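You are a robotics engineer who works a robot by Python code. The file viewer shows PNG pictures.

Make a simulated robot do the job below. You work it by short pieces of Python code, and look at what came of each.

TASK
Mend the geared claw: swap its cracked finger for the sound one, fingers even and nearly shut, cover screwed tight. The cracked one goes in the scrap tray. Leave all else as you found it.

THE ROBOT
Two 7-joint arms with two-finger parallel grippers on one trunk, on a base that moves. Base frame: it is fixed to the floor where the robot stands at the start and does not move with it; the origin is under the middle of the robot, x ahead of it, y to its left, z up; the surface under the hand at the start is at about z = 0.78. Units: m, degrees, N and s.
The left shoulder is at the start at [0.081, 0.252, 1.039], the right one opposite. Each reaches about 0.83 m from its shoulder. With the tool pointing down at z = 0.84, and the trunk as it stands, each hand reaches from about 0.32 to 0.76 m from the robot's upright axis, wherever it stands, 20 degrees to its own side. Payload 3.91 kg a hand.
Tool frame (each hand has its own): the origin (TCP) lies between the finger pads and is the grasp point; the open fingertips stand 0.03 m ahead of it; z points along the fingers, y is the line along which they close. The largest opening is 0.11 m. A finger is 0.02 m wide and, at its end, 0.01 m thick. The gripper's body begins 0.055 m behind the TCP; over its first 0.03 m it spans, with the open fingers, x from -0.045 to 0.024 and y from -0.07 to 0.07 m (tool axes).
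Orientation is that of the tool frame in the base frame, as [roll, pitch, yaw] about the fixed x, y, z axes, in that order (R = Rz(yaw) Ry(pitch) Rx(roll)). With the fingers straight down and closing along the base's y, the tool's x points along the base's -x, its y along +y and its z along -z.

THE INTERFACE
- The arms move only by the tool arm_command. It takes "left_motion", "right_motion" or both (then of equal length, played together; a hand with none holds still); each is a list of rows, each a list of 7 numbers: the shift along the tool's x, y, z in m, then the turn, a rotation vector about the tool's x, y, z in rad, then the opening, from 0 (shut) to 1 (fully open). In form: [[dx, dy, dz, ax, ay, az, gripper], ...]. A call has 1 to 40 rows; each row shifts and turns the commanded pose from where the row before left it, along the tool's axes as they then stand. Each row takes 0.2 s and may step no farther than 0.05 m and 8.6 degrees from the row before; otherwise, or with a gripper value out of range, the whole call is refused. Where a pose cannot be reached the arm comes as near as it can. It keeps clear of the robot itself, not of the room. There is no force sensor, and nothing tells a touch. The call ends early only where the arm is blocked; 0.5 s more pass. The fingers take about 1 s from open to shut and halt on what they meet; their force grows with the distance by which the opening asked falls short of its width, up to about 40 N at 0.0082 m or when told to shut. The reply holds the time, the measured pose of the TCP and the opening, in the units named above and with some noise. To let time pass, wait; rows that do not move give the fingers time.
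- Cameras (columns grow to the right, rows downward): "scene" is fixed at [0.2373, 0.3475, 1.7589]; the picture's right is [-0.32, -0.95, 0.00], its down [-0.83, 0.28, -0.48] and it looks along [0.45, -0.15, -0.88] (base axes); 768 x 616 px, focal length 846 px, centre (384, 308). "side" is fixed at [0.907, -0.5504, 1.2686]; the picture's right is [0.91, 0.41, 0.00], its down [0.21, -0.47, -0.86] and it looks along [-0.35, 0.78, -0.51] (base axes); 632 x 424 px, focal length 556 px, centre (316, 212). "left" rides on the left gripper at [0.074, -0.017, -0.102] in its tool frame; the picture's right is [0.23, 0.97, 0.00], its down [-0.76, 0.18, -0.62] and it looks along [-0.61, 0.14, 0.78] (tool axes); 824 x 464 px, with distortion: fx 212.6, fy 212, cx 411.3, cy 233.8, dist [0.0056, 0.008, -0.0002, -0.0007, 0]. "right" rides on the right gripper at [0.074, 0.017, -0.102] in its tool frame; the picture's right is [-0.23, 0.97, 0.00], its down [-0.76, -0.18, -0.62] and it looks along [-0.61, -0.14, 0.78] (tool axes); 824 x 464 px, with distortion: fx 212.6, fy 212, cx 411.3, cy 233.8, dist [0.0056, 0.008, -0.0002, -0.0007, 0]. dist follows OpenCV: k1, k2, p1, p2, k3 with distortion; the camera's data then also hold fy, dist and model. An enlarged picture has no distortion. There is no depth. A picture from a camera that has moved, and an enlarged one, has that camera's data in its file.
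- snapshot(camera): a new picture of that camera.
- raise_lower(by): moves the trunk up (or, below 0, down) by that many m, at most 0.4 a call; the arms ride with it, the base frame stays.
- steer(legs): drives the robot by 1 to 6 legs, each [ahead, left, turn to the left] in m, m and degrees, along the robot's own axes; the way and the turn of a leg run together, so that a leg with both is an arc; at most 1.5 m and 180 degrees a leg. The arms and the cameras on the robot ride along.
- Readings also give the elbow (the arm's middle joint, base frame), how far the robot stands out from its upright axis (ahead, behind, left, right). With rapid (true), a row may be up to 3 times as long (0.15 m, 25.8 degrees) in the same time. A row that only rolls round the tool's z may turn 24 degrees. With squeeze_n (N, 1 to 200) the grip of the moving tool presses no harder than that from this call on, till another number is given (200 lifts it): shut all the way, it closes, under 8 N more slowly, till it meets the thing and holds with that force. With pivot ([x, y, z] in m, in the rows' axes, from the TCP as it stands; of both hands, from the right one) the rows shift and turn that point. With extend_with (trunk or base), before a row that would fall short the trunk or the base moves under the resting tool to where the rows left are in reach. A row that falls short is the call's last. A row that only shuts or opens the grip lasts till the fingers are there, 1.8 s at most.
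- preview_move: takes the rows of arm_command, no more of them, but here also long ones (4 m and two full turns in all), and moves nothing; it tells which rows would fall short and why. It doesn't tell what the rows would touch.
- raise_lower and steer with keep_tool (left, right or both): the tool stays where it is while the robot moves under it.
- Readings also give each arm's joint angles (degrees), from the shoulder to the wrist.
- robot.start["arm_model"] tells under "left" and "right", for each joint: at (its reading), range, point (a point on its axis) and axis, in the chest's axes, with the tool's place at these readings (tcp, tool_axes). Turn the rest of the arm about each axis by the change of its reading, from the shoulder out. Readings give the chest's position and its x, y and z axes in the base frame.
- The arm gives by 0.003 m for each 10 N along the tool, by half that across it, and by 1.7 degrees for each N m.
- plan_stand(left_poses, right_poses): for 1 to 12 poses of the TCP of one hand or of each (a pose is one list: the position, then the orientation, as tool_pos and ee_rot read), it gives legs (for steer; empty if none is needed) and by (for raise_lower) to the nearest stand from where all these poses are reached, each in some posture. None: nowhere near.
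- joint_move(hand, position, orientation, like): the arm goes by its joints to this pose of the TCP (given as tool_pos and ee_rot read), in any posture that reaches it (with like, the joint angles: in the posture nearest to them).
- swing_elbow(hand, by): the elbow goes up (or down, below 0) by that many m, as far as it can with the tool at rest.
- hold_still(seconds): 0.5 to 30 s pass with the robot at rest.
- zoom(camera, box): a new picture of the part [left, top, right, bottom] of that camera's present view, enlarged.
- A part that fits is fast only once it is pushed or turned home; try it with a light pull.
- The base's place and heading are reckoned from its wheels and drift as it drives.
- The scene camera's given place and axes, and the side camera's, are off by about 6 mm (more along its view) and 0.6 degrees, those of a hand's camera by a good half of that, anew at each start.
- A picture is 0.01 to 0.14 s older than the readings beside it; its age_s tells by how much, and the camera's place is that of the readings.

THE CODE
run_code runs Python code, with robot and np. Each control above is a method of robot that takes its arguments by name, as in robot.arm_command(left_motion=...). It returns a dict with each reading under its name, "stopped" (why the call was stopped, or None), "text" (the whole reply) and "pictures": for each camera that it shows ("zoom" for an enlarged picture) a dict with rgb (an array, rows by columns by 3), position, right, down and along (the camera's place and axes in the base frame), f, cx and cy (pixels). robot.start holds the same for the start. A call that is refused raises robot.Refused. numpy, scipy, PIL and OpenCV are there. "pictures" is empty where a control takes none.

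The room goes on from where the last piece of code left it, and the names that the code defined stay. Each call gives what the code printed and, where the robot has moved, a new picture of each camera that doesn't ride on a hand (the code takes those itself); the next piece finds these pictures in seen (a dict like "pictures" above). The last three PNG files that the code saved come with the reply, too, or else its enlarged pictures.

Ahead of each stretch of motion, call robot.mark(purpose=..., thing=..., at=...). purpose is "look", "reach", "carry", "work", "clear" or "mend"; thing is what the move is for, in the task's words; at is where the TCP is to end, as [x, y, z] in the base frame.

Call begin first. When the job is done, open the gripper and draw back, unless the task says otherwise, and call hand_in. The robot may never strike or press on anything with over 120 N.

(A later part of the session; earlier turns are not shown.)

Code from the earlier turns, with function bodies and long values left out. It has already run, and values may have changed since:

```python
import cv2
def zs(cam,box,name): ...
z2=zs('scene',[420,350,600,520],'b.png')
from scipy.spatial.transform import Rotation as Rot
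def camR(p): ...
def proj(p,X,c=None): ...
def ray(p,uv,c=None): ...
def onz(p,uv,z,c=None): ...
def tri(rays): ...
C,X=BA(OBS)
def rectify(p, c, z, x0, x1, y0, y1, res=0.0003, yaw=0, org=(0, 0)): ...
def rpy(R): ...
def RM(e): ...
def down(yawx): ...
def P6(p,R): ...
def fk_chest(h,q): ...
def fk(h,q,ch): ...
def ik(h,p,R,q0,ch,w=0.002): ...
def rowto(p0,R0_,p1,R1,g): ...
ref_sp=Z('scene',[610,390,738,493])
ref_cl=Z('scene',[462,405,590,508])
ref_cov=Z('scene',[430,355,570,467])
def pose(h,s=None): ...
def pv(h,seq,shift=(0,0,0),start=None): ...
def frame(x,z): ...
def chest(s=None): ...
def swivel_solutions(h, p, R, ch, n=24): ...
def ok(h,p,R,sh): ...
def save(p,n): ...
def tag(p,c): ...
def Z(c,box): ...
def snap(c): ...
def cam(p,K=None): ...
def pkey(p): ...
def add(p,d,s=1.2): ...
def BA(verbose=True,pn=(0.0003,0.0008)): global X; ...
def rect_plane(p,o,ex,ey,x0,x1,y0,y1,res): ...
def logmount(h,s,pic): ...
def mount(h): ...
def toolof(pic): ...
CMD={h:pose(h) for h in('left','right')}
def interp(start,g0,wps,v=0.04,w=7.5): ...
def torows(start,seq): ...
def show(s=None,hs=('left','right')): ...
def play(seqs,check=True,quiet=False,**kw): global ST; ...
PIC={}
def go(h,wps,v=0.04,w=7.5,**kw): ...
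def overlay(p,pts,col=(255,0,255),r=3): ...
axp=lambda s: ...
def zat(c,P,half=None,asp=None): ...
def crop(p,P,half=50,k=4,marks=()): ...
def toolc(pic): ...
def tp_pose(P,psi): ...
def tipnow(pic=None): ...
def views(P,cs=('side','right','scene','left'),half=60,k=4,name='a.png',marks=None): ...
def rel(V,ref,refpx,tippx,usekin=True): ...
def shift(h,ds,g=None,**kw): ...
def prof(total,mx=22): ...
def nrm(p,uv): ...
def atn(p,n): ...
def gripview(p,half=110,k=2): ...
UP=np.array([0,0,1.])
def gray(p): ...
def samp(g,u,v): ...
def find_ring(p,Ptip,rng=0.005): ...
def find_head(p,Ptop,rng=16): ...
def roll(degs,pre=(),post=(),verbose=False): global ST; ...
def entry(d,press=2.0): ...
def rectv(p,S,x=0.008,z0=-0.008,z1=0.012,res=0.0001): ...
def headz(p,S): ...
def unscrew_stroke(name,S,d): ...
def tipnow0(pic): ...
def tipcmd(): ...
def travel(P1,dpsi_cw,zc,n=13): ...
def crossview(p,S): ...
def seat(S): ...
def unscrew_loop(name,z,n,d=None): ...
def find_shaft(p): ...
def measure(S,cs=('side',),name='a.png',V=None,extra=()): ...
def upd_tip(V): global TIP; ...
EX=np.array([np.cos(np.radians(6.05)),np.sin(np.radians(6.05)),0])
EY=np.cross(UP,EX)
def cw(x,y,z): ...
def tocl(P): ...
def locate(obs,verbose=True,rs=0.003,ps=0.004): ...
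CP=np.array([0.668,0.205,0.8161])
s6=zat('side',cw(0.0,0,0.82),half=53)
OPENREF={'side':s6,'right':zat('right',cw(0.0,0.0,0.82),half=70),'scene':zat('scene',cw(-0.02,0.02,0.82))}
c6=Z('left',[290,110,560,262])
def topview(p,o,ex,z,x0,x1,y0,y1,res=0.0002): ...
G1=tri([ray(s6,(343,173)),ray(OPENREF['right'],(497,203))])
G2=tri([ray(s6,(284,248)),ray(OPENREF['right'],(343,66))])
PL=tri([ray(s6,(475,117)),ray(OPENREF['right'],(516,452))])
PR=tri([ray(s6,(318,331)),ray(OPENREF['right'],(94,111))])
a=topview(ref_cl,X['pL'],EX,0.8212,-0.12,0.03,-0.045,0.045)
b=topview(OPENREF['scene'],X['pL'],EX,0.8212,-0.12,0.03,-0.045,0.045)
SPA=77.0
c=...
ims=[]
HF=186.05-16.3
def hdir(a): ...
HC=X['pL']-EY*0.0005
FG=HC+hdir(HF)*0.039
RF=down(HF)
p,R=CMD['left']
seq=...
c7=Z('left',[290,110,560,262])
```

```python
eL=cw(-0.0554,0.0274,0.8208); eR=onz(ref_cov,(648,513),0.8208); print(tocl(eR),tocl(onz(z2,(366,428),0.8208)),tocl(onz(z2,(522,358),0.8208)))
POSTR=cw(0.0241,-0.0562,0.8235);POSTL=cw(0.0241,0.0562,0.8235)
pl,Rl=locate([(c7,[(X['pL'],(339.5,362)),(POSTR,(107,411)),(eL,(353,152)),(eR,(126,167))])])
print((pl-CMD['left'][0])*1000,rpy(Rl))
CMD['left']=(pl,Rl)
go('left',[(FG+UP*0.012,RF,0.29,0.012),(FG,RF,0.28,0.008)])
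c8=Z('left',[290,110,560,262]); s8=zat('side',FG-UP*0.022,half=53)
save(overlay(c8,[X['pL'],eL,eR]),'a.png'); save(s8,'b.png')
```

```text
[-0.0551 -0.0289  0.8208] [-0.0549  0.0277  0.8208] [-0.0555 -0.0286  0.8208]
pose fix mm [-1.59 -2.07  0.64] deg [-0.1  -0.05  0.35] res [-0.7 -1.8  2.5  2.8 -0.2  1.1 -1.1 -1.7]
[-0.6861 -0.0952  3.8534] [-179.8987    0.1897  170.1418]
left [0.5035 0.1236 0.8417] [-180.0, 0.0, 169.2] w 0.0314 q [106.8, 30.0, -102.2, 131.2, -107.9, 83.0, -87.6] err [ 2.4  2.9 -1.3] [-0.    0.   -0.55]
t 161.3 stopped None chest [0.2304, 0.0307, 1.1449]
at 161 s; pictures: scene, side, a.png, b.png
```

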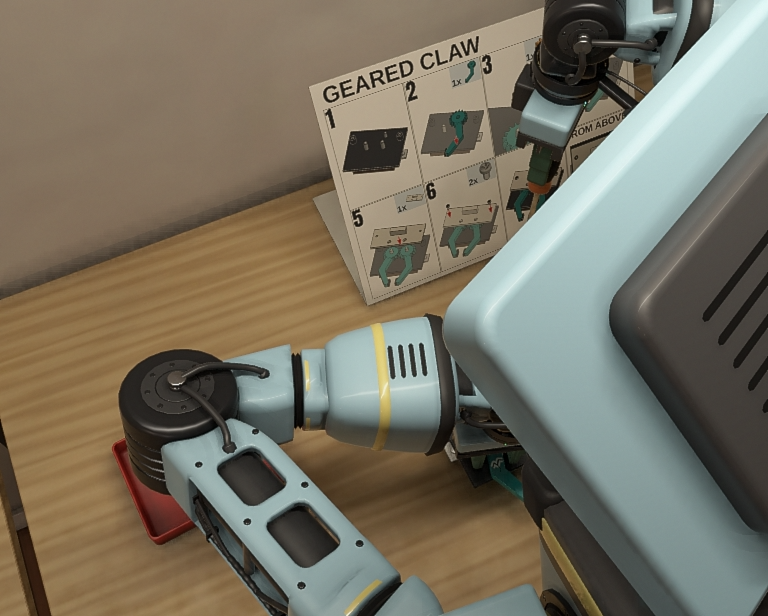

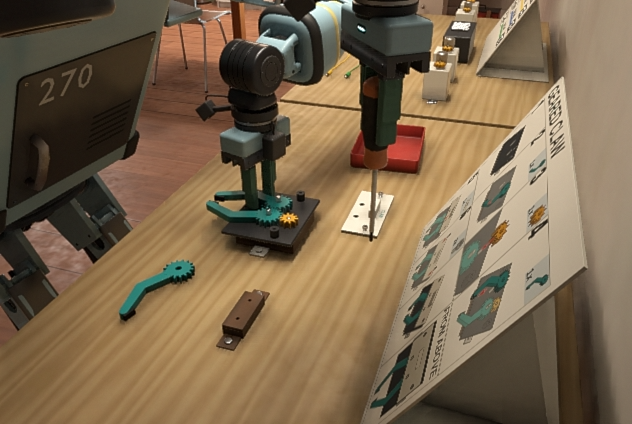

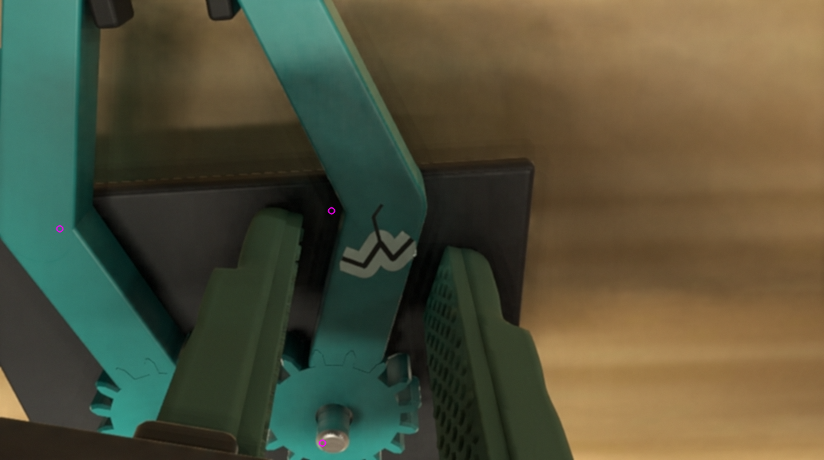

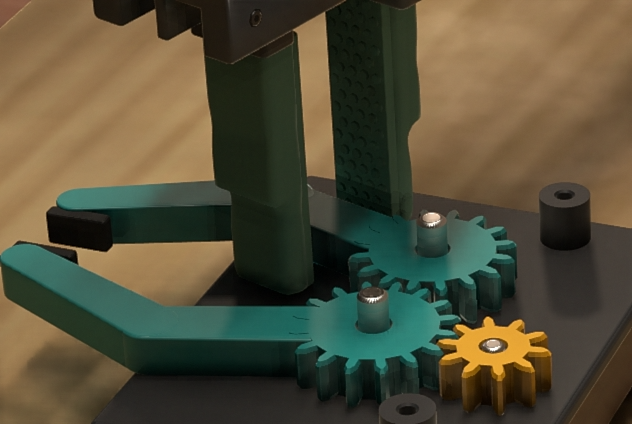

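```python
pl,Rl=locate([(c8,[(X['pL'],(332,444)),(eL,(342,208)),(eR,(76,226))])])
print((pl-FG)*1000,rpy(Rl))
def intool(pic,uv,z):
    p,R=toolc(pic); return R.T@(onz(pic,uv,z)-p)
E=[intool(c8,q,0.8208) for q in [(331,268),(311,352),(413,268),(386,352)]]; print(np.array(E)*1000)
ym=np.mean([e[1] for e in E]); yaw=np.degrees(np.arctan2((E[0][1]+E[2][1]-E[1][1]-E[3][1]),(E[0][0]+E[2][0]-E[1][0]-E[3][0]))); print(ym*1000,yaw)
```

```text
pose fix mm [ 0.23 -2.22  1.1 ] deg [-0.17  0.18  0.03] res [ 0.3 -3.   1.8  1.5 -2.1  1. ]
[-0.2305  0.6986 -0.6393] [-179.9212   -0.1035  169.3211]
[[  2.1186  -8.6819  21.5765]
 [-21.2935  -9.0186  21.5347]
 [  6.1695   8.6678  21.56  ]
 [-17.2142   8.4593  21.518 ]]
-0.14335780197177608 0.667382319147362
at 161 s; pictures: none, as the robot has not moved
```

```python
p,R=CMD['left']; R2=R@Rot.from_rotvec([0,0,np.radians(0.4)]).as_matrix(); p2=p+R[:,1]*-0.0001
play({'left':[(p2,R2,0.2),(p2,R2,0.0),(p2,R2,0.0)]})
FREF={'left':Z('left',[290,110,560,262]),'side':zat('side',FG-UP*0.022,half=53),'right':zat('right',cw(-0.01,0.01,0.82),half=70),'leftfull':snap('left'),'cmd':CMD['left']}
FREF['gear']=Z('left',[330,185,470,264])
robot.mark(purpose='carry',thing='cracked finger',at=[0.61,0.45,0.82])
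shift('left',[(0,0,2),(0,0,5),(0,0,9),(0,0,14),(0,0,20),(0,0,27),(0,0,32)])
c9=Z('left',[290,110,560,262]); s9=zat('side',FG-UP*0.022,half=53)
save(np.vstack([FREF['left']['rgb'],c9['rgb']]),'a.png'); save(np.vstack([FREF['side']['rgb'],s9['rgb']]),'b.png'); save(FREF['right'],'c.png')
```

```text
left [0.5036 0.1232 0.8417] [180.0, -0.1, 168.7] w 0.0152 q [106.9, 29.9, -102.2, 131.2, -107.9, 83.0, -88.1] err [ 2.5  2.6 -1.3] [ 0.02  0.1  -0.65]
t 162.1 stopped None chest [0.2306, 0.0306, 1.1447]
left [0.5028 0.1215 0.8709] [180.0, -0.1, 168.7] w 0.0152 q [109.6, 30.2, -99.2, 133.1, -103.3, 85.0, -87.4] err [ 1.7  0.9 -4.1] [ 0.02  0.1  -0.65]
t 163.9 stopped None chest [0.2305, 0.032, 1.1463]
at 164 s; pictures: scene, side, a.png, b.png, c.png
```

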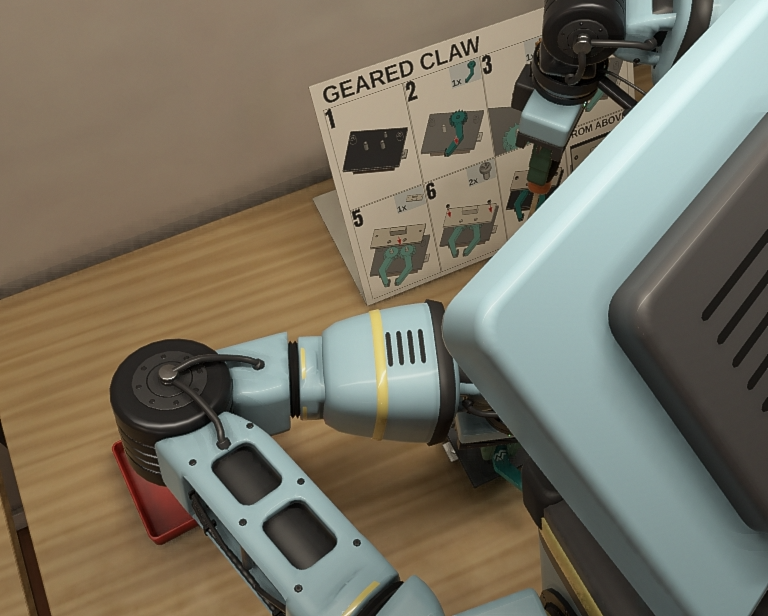

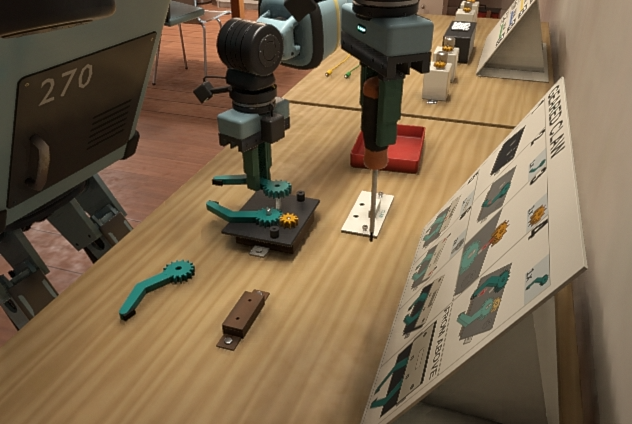

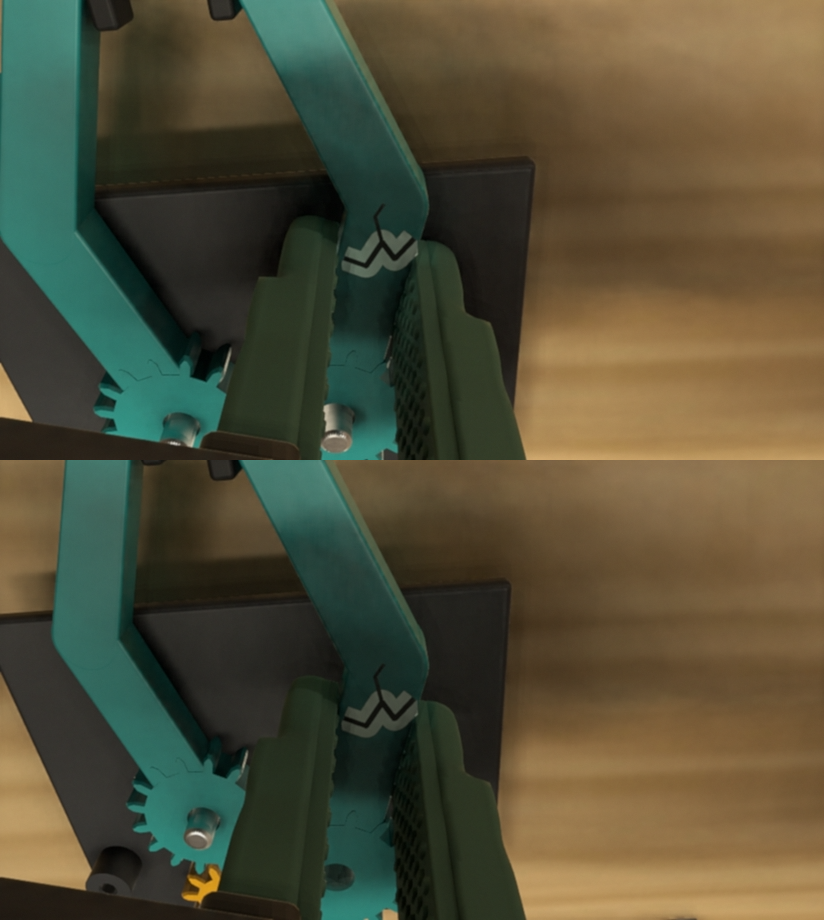

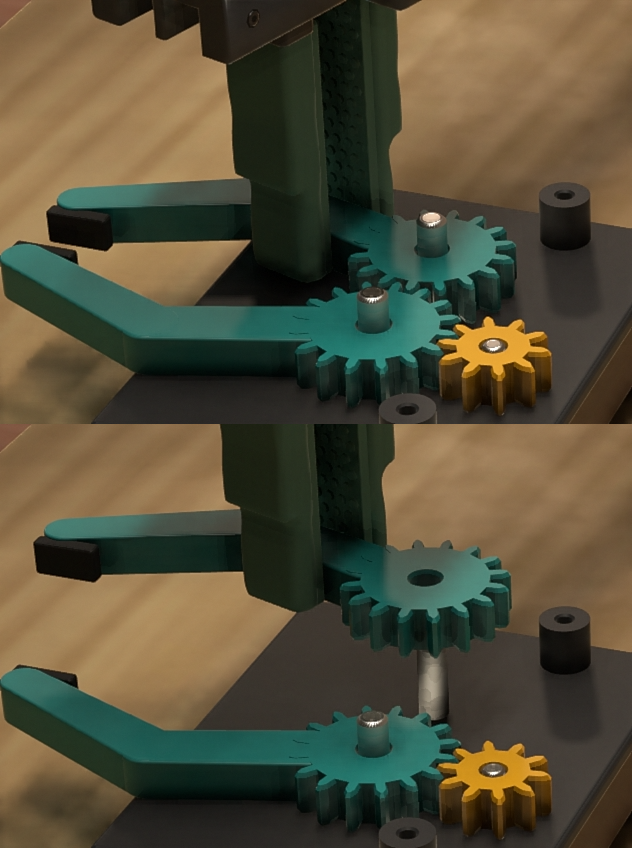

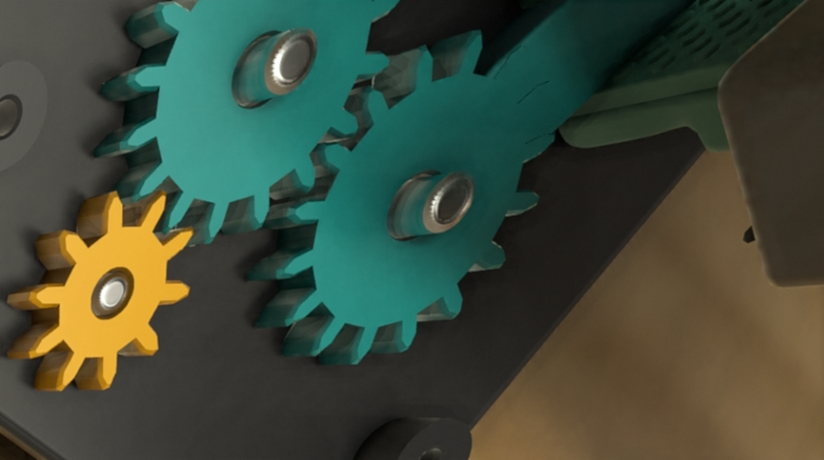

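```python
FREF['up']=(c9,s9)
p,R=CMD['left']; TP=np.array([0.628,0.444,0.8175]); RT=down(81)
robot.mark(purpose='carry',thing='cracked finger',at=TP.tolist())
go('left',[(p+[0.008,0.03,0.012],down(163),0,0.03),(TP+[-0.005,-0.02,0.055],down(86),0),(TP+UP*0.025,RT,0,0.025),(TP,RT,0,0.012)])
save(PIC['left'],'a.png'); save(zat('side',TP-UP*0.02,half=60),'b.png')
```

```text
NOT RUN: left hand would fall short: row 8, 9, 10, 11, 12, 13, 14 (row 8: joint 3, 7 at its end (1 is at the shoulder); short by 0.018 m and 5.0 degrees; another posture of the arm reaches the last pose; with extend_with the robot looks for a place from which the rows are in reach)
at 164 s; pictures: scene, side, a.png, b.png
```

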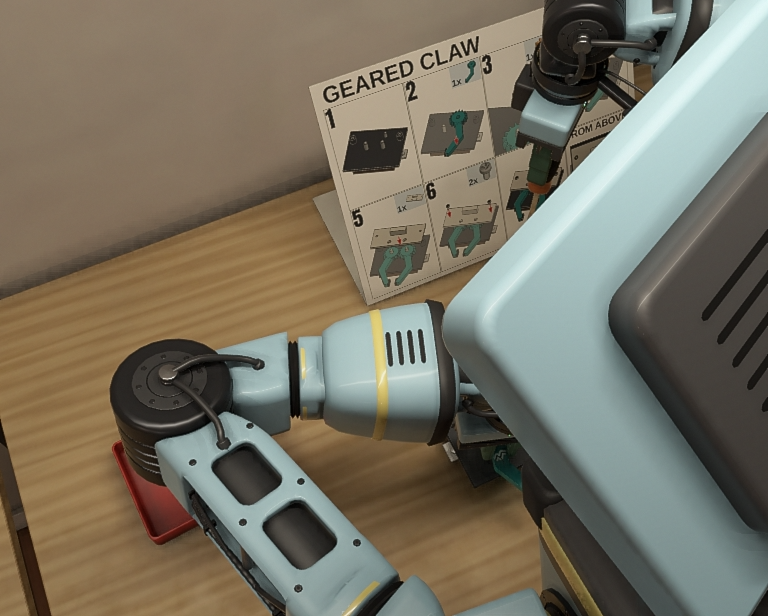

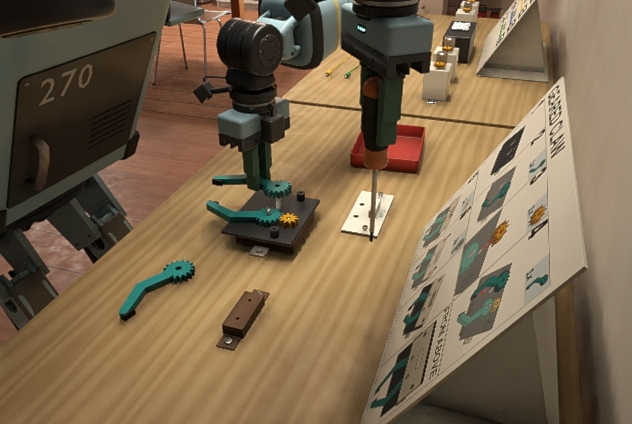

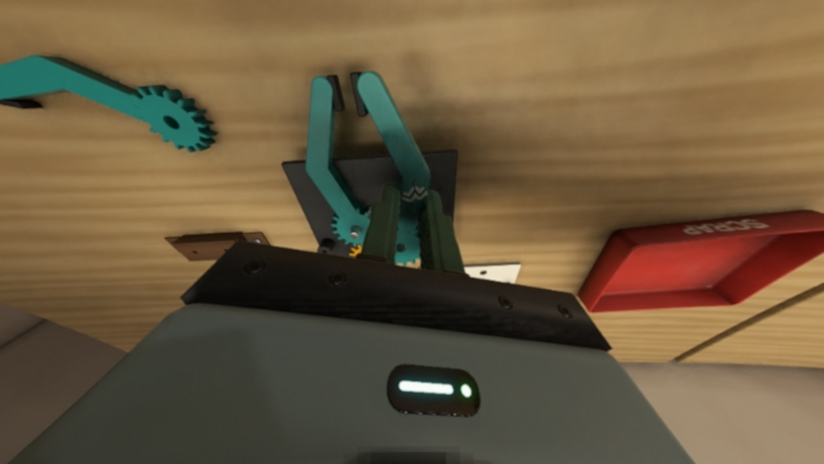

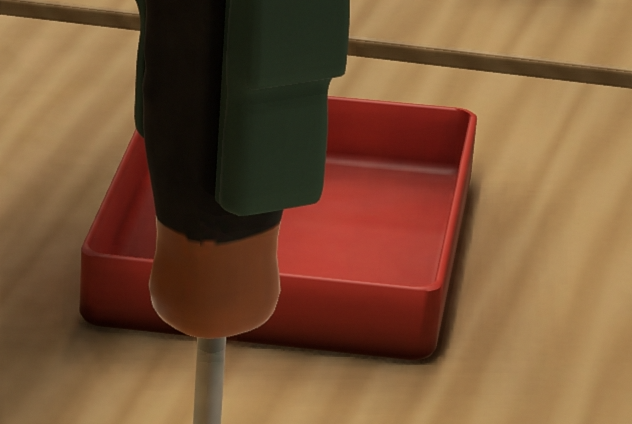

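```python
p,R=CMD['left']; TP=np.array([0.600,0.452,0.8175]); RT=down(261)
robot.mark(purpose='carry',thing='cracked finger',at=TP.tolist())
go('left',[(p+[0.008,0.03,0.012],down(175),0,0.03),(TP+[-0.005,-0.02,0.055],down(256),0),(TP+UP*0.025,RT,0,0.025),(TP,RT,0,0.012)])
save(PIC['left'],'a.png'); save(zat('scene',TP-UP*0.02,half=110),'b.png')
```

```text
left [0.6055 0.4526 0.8134] [180.0, 0.2, -99.8] w 0.0152 q [100.8, 75.3, -96.3, 109.1, -101.3, 71.4, -64.0] err [ 5.5  0.6 -4.1] [ 0.2  -0.03 -0.8 ]
t 167.6 stopped None chest [0.2272, 0.03, 1.1499]
at 168 s; pictures: scene, side, a.png, b.png
```

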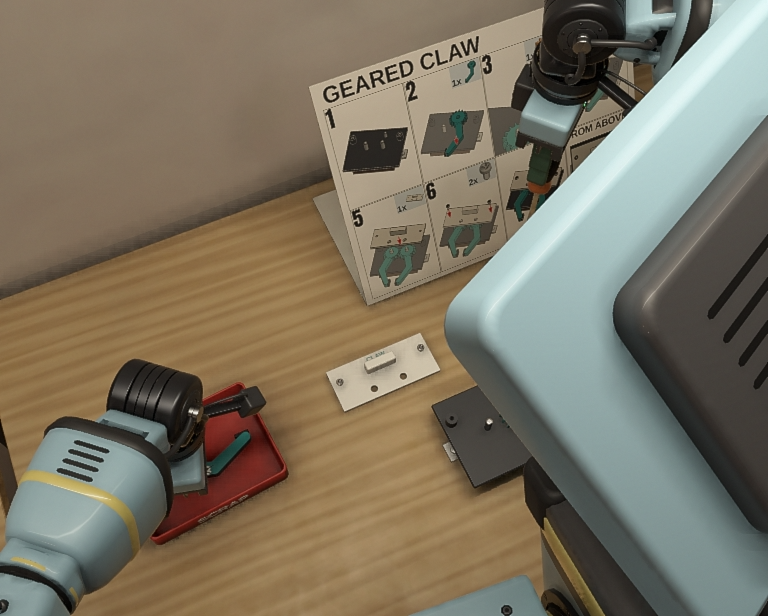

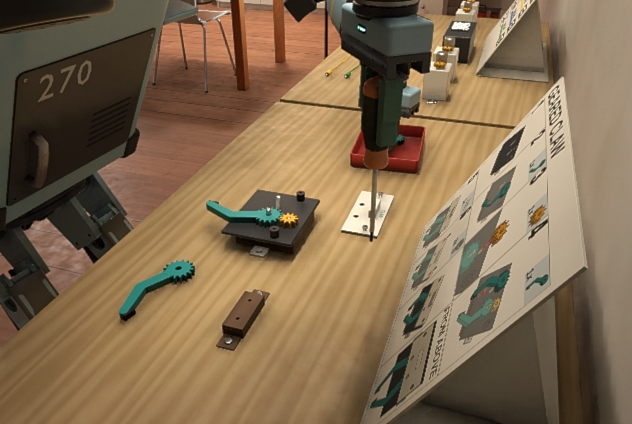

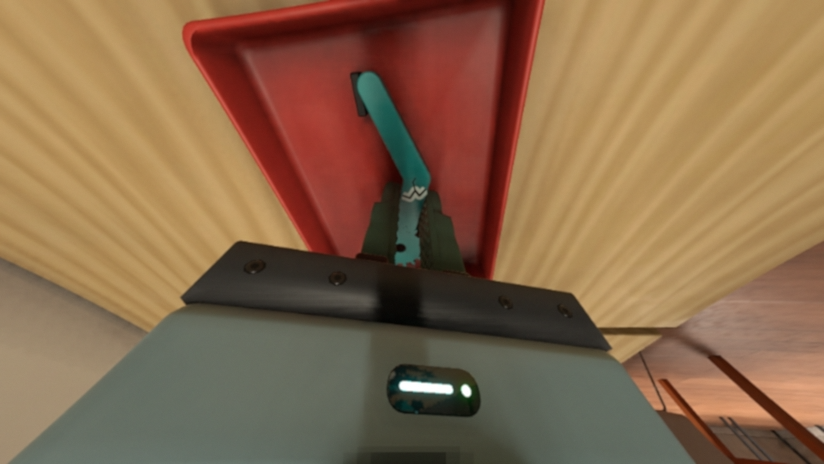

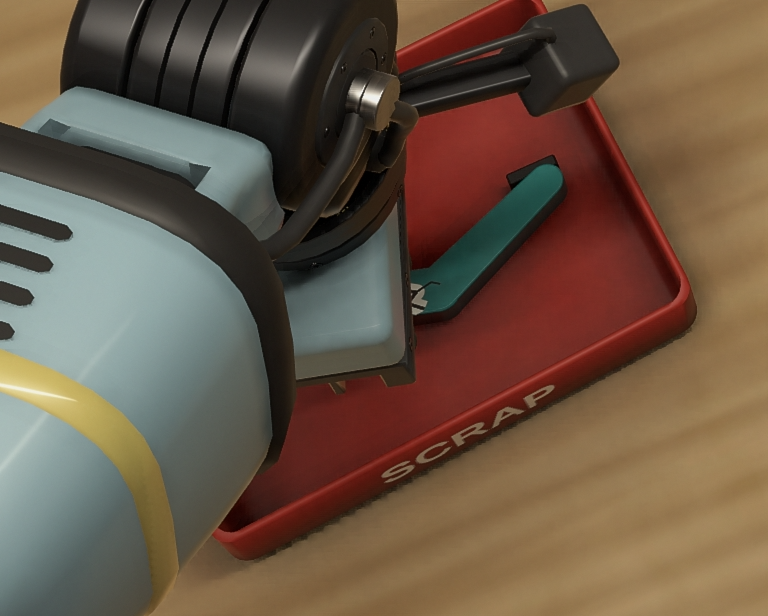

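```python
CMD['left']=toolof(PIC['left']); p,R=CMD['left']
HS=245.2; RS=down(HS); SG=X['sp']+hdir(HS)*0.039; SG[2]=0.8122
seq=[(p,R,0.29)]+interp(CMD['left'],0.29,[(p+UP*0.035,R,0.29,0.02),(p+[-0.015,-0.05,0.08],R,0.3),(np.array([0.50,0.08,0.90]),down(250),0.3),(SG+[0.005,0.02,0.065],RS,0.3),(SG+UP*0.028,RS,0.3,0.02)])
robot.mark(purpose='reach',thing='sound finger',at=SG.tolist())
if play({'left':seq}):
    d1=Z('left',[290,110,560,262]); save(overlay(d1,[X['sp']]),'a.png'); save(PIC['left'],'b.png')
```

```text
left [ 0.4555 -0.0983  0.8411] [179.8, -0.2, -114.5] w 0.0325 q [103.3, -10.9, -99.6, 102.5, -104.1, 86.0, 0.3] err [ 0.8 -2.6  0.9] [-0.1   0.27  0.3 ]
t 172.4 stopped None chest [0.2302, 0.0309, 1.1483]
at 172 s; pictures: scene, side, a.png, b.png
```

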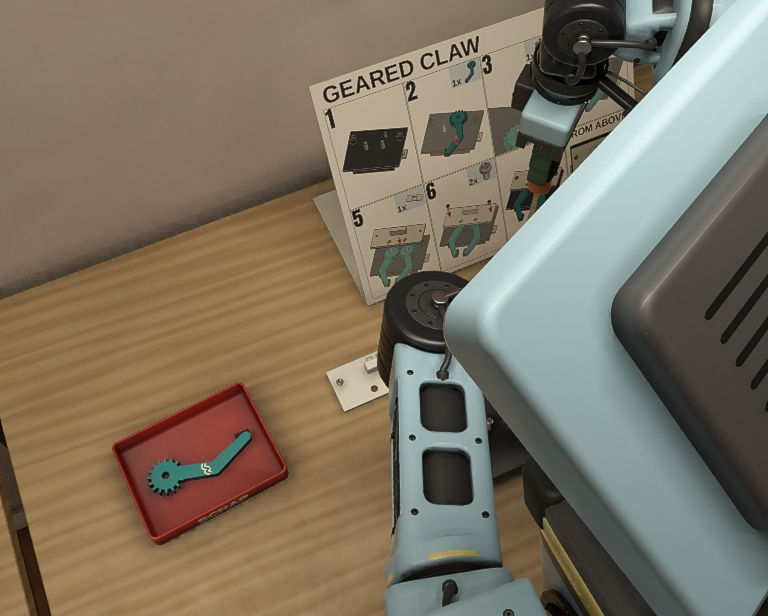

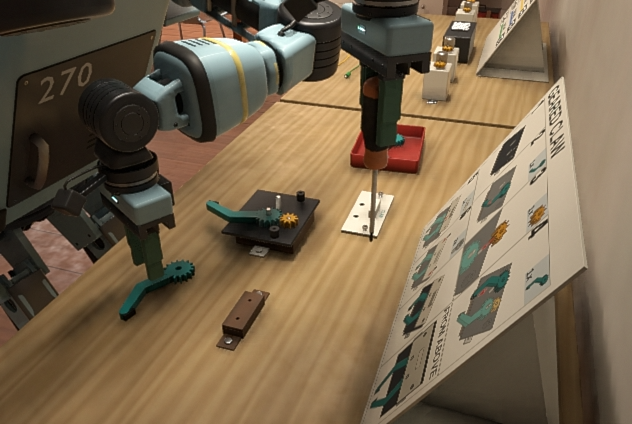

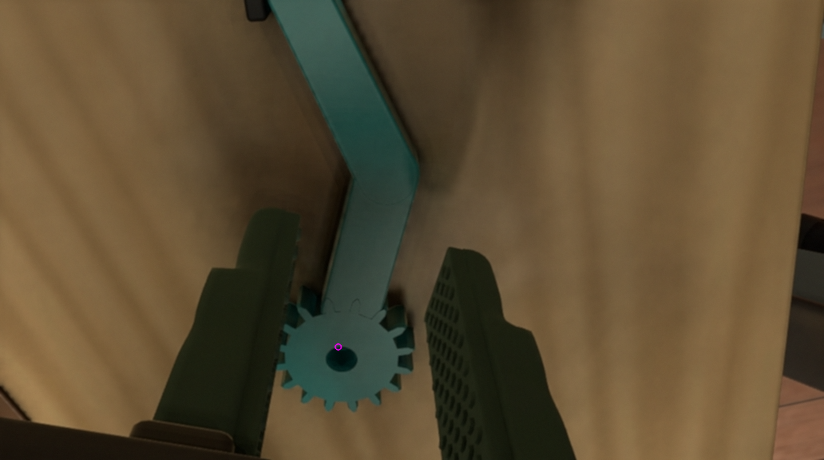

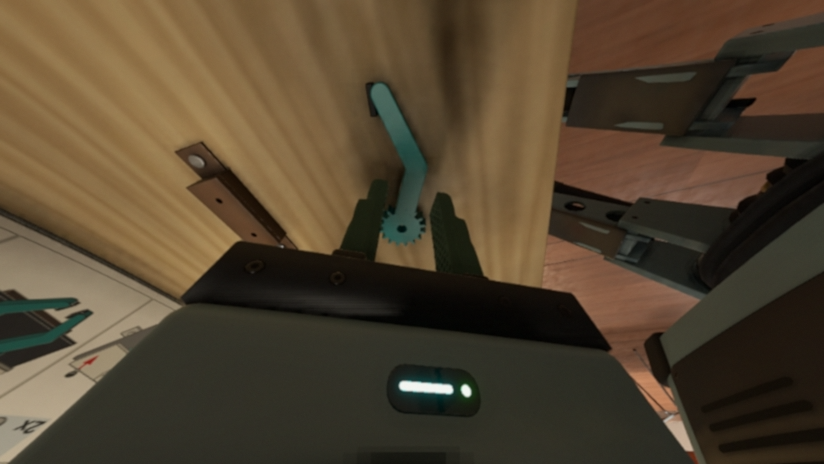

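```python
d2=Z('left',[310,45,450,124]); 
save(np.hstack([crop(d2,(400,260),100,2),crop(FREF['leftfull'],(369,85),20,10),crop(c9,(340,417),25,8)]),'a.png')
def tool_on_plane(pic,uv,zt):
    """point in the tool's frame on the plane z_tool=zt"""
    p,R=toolc(pic); t,dr=ray(pic,uv); t=R.T@(t-p); dr=R.T@dr; return t+dr*(zt-t[2])/dr[2]
print('cracked in tool',tool_on_plane(c9,(340,417),0.0215),tool_on_plane(c9,(344,207),0.0215))
zt=toolof(d1)[0][2]-0.7902
print('spare in tool',zt,tool_on_plane(d1,(341.5,359),zt),tool_on_plane(d1,(353,177),zt))
```

```text
cracked in tool [-0.0404  0.0021  0.0215] [ 0.0165 -0.0086  0.0215]
spare in tool 0.051914477267827386 [-0.0448  0.0024  0.0519] [ 0.0111 -0.0062  0.0519]
at 172 s; pictures: a.png
```

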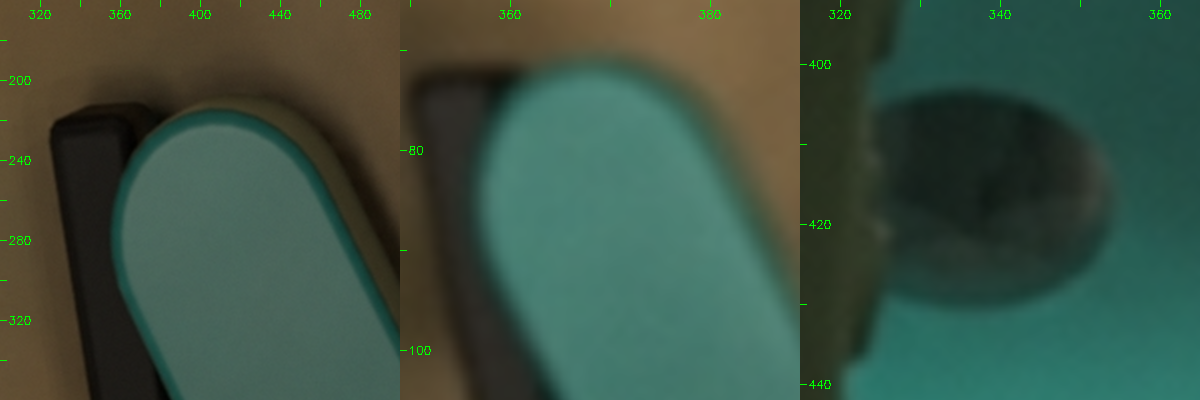

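```python
A=np.array([tool_on_plane(c9,(335.5,417),0.0215),tool_on_plane(c9,(344,207),0.0215),tool_on_plane(FREF['leftfull'],(369,84),0.0215)])
B=np.array([tool_on_plane(d1,(341.5,359),zt),tool_on_plane(d1,(353,177),zt),tool_on_plane(d2,(411,275),zt)])
print(A*1000,B*1000,sep='\n')
def fit2(A,B):
    a=A[:,:2]-A[:,:2].mean(0); b=B[:,:2]-B[:,:2].mean(0); th=np.arctan2((a[:,0]*b[:,1]-a[:,1]*b[:,0]).sum(),(a*b).sum())
    Q=np.array([[np.cos(th),-np.sin(th)],[np.sin(th),np.cos(th)]]); t=B[:,:2].mean(0)-Q@A[:,:2].mean(0)
    return t,th,np.linalg.norm(b)/np.linalg.norm(a)
t,th,sc=fit2(A,B); print(t*1000,np.degrees(th),sc)
p,R=CMD['left']; R2=R@Rot.from_rotvec([0,0,th]).as_matrix(); p2=p+R@np.array([t[0],t[1],zt-0.0215])
if abs(np.degrees(th))<3 and np.linalg.norm(t)<0.008 and abs(sc-1)<0.02:
    go('left',[(p2+UP*0.013,R2,0.29,0.012),(p2,R2,0.28,0.008)])
    d3=Z('left',[290,110,560,262]); save(np.vstack([c8['rgb'],d3['rgb']]),'a.png'); save(zat('side',SG-UP*0.022,half=53),'b.png')
```

```text
[[-40.6856   0.9849  21.5   ]
 [ 16.5137  -8.5931  21.5   ]
 [ 59.4322 -33.6064  21.5   ]]
[[-44.7538   2.3625  51.9145]
 [ 11.1131  -6.1657  51.9145]
 [ 53.6651 -31.083   51.9145]]
[-5.159   2.0404] 0.33611835776187077 0.9816210091190039
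left [ 0.4566 -0.0907  0.8107] [179.7, -0.3, -115.1] w 0.0315 q [100.9, -10.0, -103.0, 101.6, -107.1, 83.3, -0.9] err [ 1.6 -0.5  0.9] [-0.14  0.4   0.04]
t 174.0 stopped None chest [0.2303, 0.031, 1.1483]
at 174 s; pictures: scene, side, a.png, b.png
```

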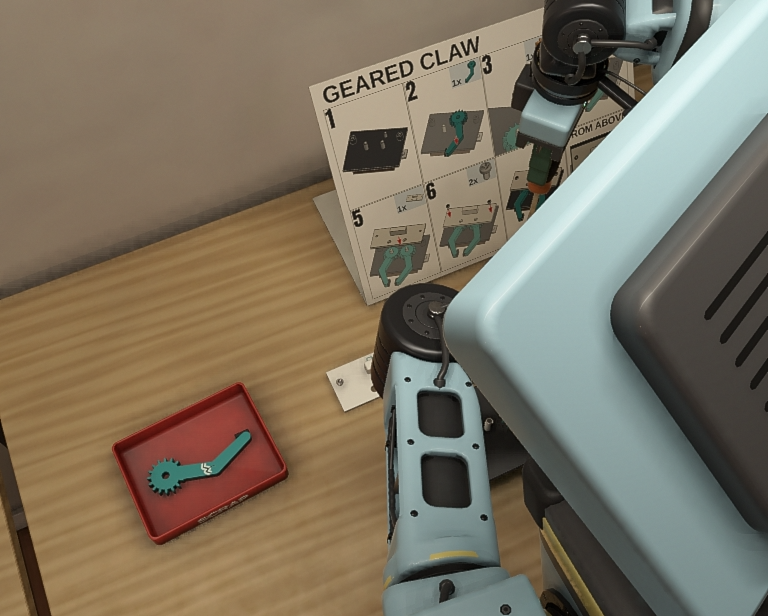

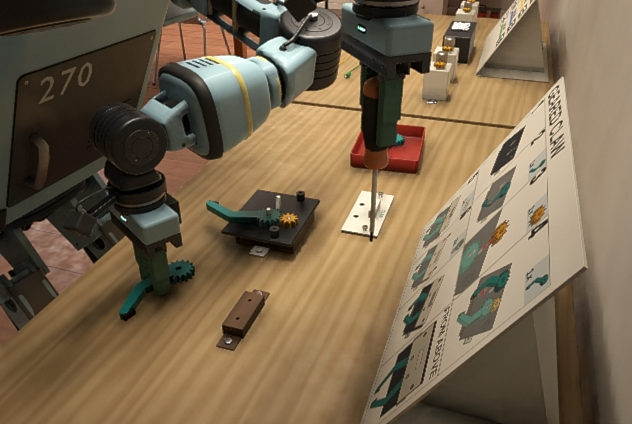

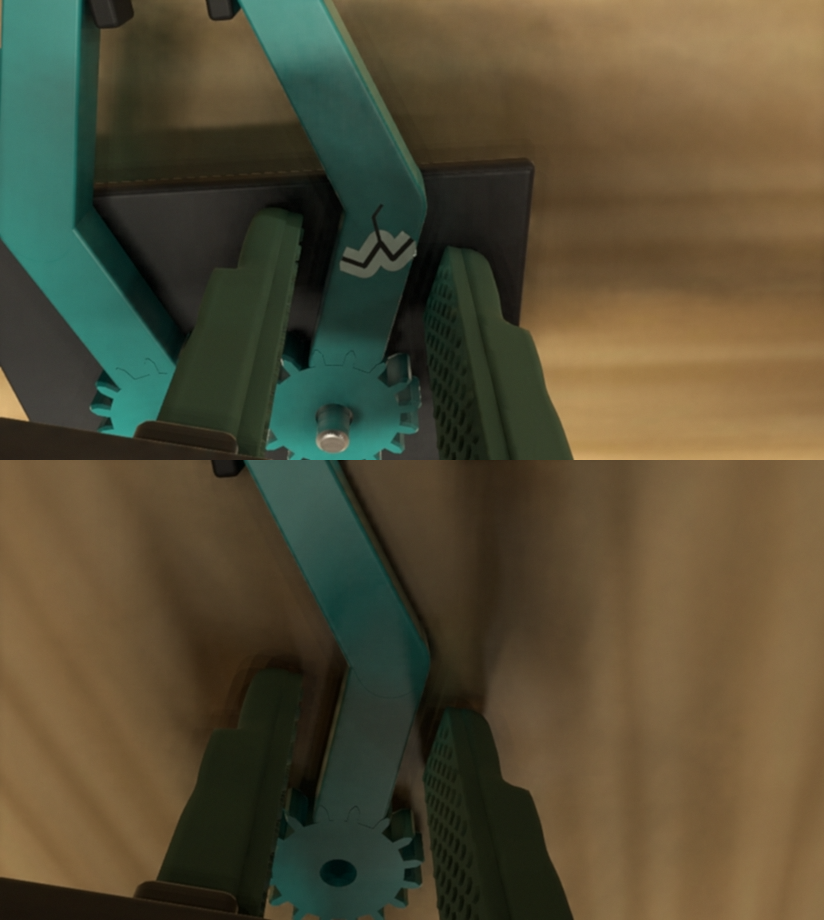

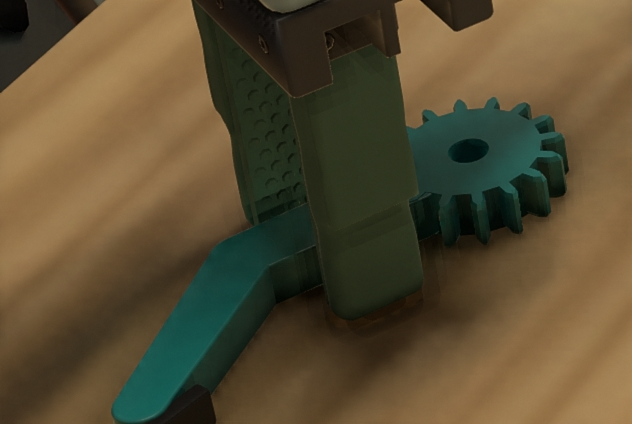

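```python
p,R=CMD['left']
play({'left':[(p,R,0.2),(p,R,0.0),(p,R,0.0)]},quiet=True)
CMD['left']=toolof(PIC['left']); p,R=CMD['left']
FT=np.array([0.5034,0.1228,0.8420]); RFT=down(168.7)
robot.mark(purpose='carry',thing='sound finger',at=FT.tolist())
go('left',[(p+UP*0.02,R,0,0.015),(p+[0.003,0.02,0.07],down(238),0,0.03),(FT+[-0.004,-0.02,0.047],down(174),0),(FT+UP*0.029,RFT,0,0.012)])
e1=Z('left',[290,110,560,262]); e2=zat('side',FG-UP*0.022,half=53); e3=zat('right',cw(-0.01,0.01,0.83),half=70)
save(np.vstack([c9['rgb'],e1['rgb']]),'a.png'); save(np.vstack([s9['rgb'],e2['rgb']]),'b.png'); save(e3,'c.png')
```

```text
left [0.5021 0.1215 0.8726] [179.8, 0.1, 168.9] w 0.0155 q [113.5, 29.1, -103.4, 132.9, -102.4, 81.3, -86.2] err [-1.3 -1.3  1.6] [ 0.18 -0.14  0.2 ]
t 178.6 stopped None chest [0.2303, 0.031, 1.1482]
at 179 s; pictures: scene, side, a.png, b.png, c.png
```

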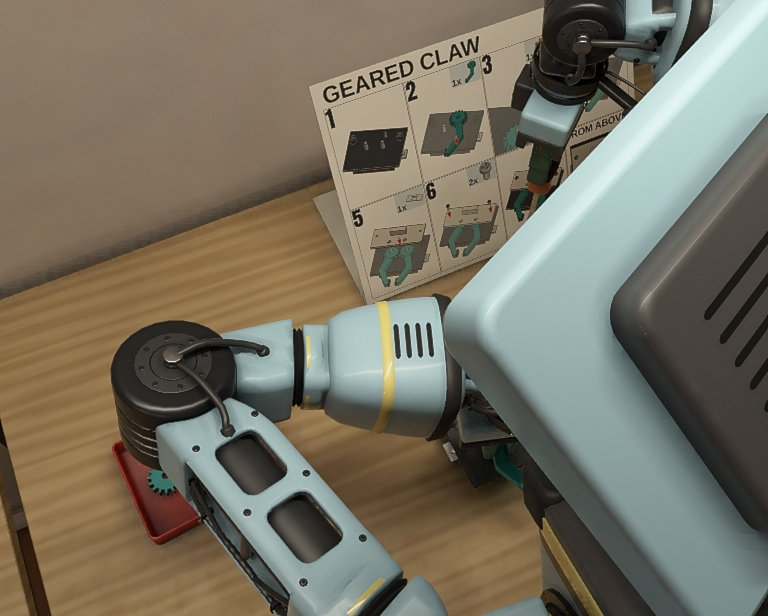

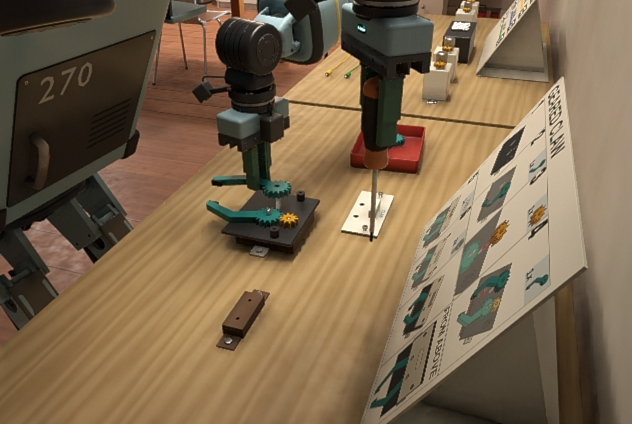

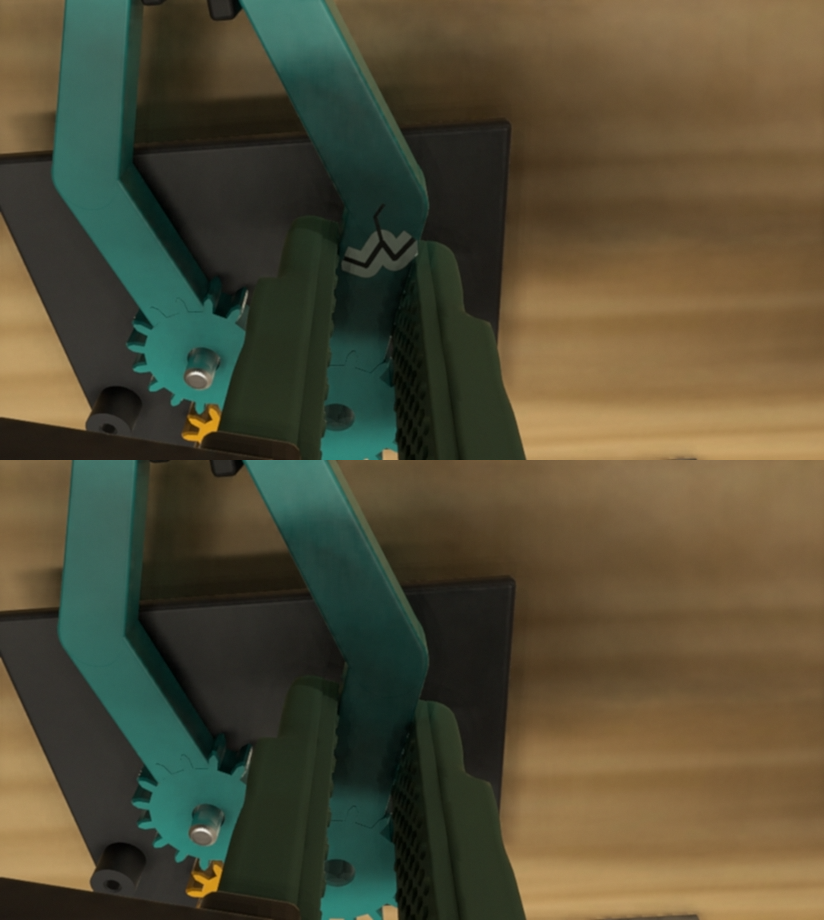

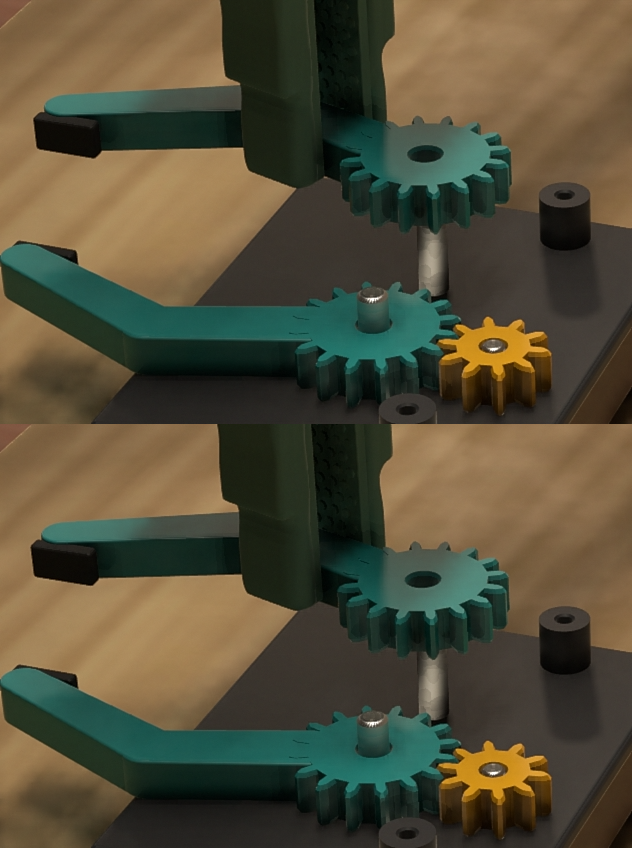

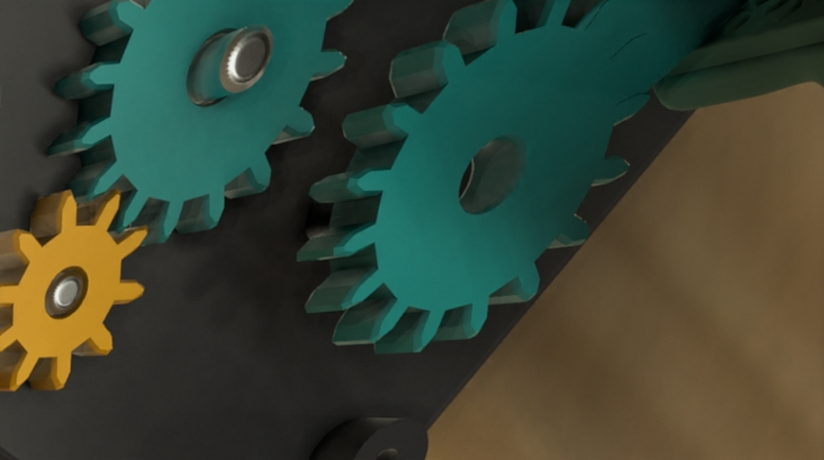

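```python
save(np.vstack([np.hstack([crop(e2,(423,155),30,6),crop(e2,(372,294),30,6),crop(e3,(492,175),45,4)]),np.hstack([crop(e3,(249,53),30,6),crop(e1,(337,413),30,6),crop(e1,(203,374),30,6)])]),'a.png')
print(proj(e2,X['pR']),proj(e2,X['pL']),proj(e3,X['pR']))
```

```text
[372.3279 292.3395] [431.4957 218.4919] [244.5963  54.4581]
at 179 s; pictures: a.png
```

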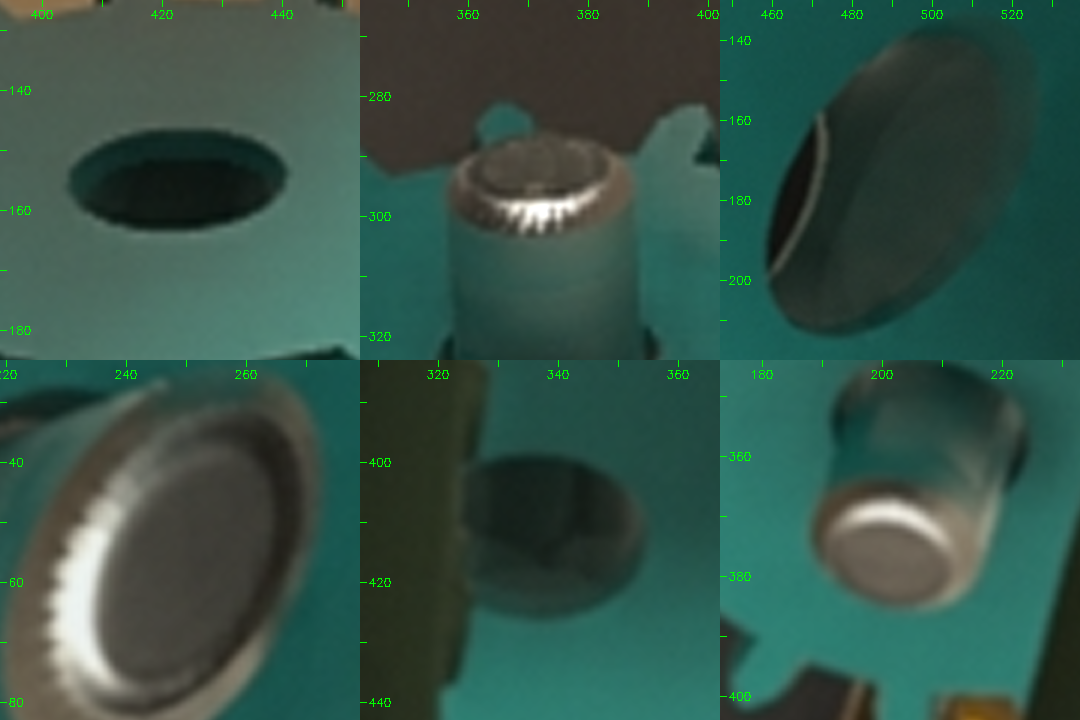

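```python
def tri_rel(items):
    rays=[ray(p,np.array(uv)+proj(p,ref)-np.array(ruv)) for p,uv,ref,ruv in items]; return tri(rays)
H,res=tri_rel([(e2,(422.7,154.8),X['pR'],(371.8,292)),(e3,(493,174.5),X['pR'],(249.3,57))]); print('hole-pin',((H-X['pL'])*1000).round(2),res)
# hand camera: compare with the picture of the cracked finger seated
K0=locate([(FREF['left'],[(X['pL'],(335.5,445)),(eR,(78,227))])])
K1=locate([(e1,[(X['pR'],(201.3,377.5)),(eR,(125,177)),(POSTR,(114,426))])])
Ht=tool_on_plane(e1,(336.3,412.5),0.0215); print(Ht, 'hole-pin by hand cam',((K1[0]+K1[1]@Ht-X['pL'])*1000).round(2),rpy(K1[1]),rpy(K0[1]))
```

```text
hole-pin [-1.26 -0.7  19.07] [1.0660316496835033e-05, 1.0660316496640984e-05]
pose fix mm [-0.65 -2.63  0.28] deg [-0.23  0.13  0.34] res [ 1.7 -2.1 -1.5  1.8]
pose fix mm [-0.54 -2.87 -0.61] deg [-0.07  0.08  0.15] res [ 1.9 -0.8 -1.5  0.7 -0.3 -0.1]
[-0.039   0.0009  0.0215] hole-pin by hand cam [-0.91 -1.15 19.25] [179.8486   0.1909 168.9879] [-179.8545   -0.0499  168.9539]
at 179 s; pictures: none, as the robot has not moved
```

```python
robot.mark(purpose='work',thing='sound finger',at=FT.tolist())
shift('left',[(1.1,0.9,-2),(1.1,0.9,-5.5),(1.1,0.9,-8)])
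e1=Z('left',[290,110,560,262]); e2=zat('side',FG-UP*0.022,half=53); e3=zat('right',cw(-0.01,0.01,0.83),half=70)
Hp=X['pL']+UP*0.011
save(np.vstack([np.hstack([crop(e2,Hp,30,6,[Hp]),crop(e3,Hp,45,4,[Hp])]),np.hstack([crop(e3,X['pR'],30,6,[X['pR']]),crop(e1,(203,390),30,6)])]),'a.png')
```

```text
left [0.5025 0.1225 0.8632] [179.8, 0.1, 168.9] w 0.0155 q [112.6, 29.3, -104.1, 132.3, -103.7, 80.8, -86.6] err [-2.  -1.2  0.2] [ 0.18 -0.14  0.2 ]
t 179.5 stopped None chest [0.2303, 0.031, 1.1482]
at 180 s; pictures: scene, side, a.png
```

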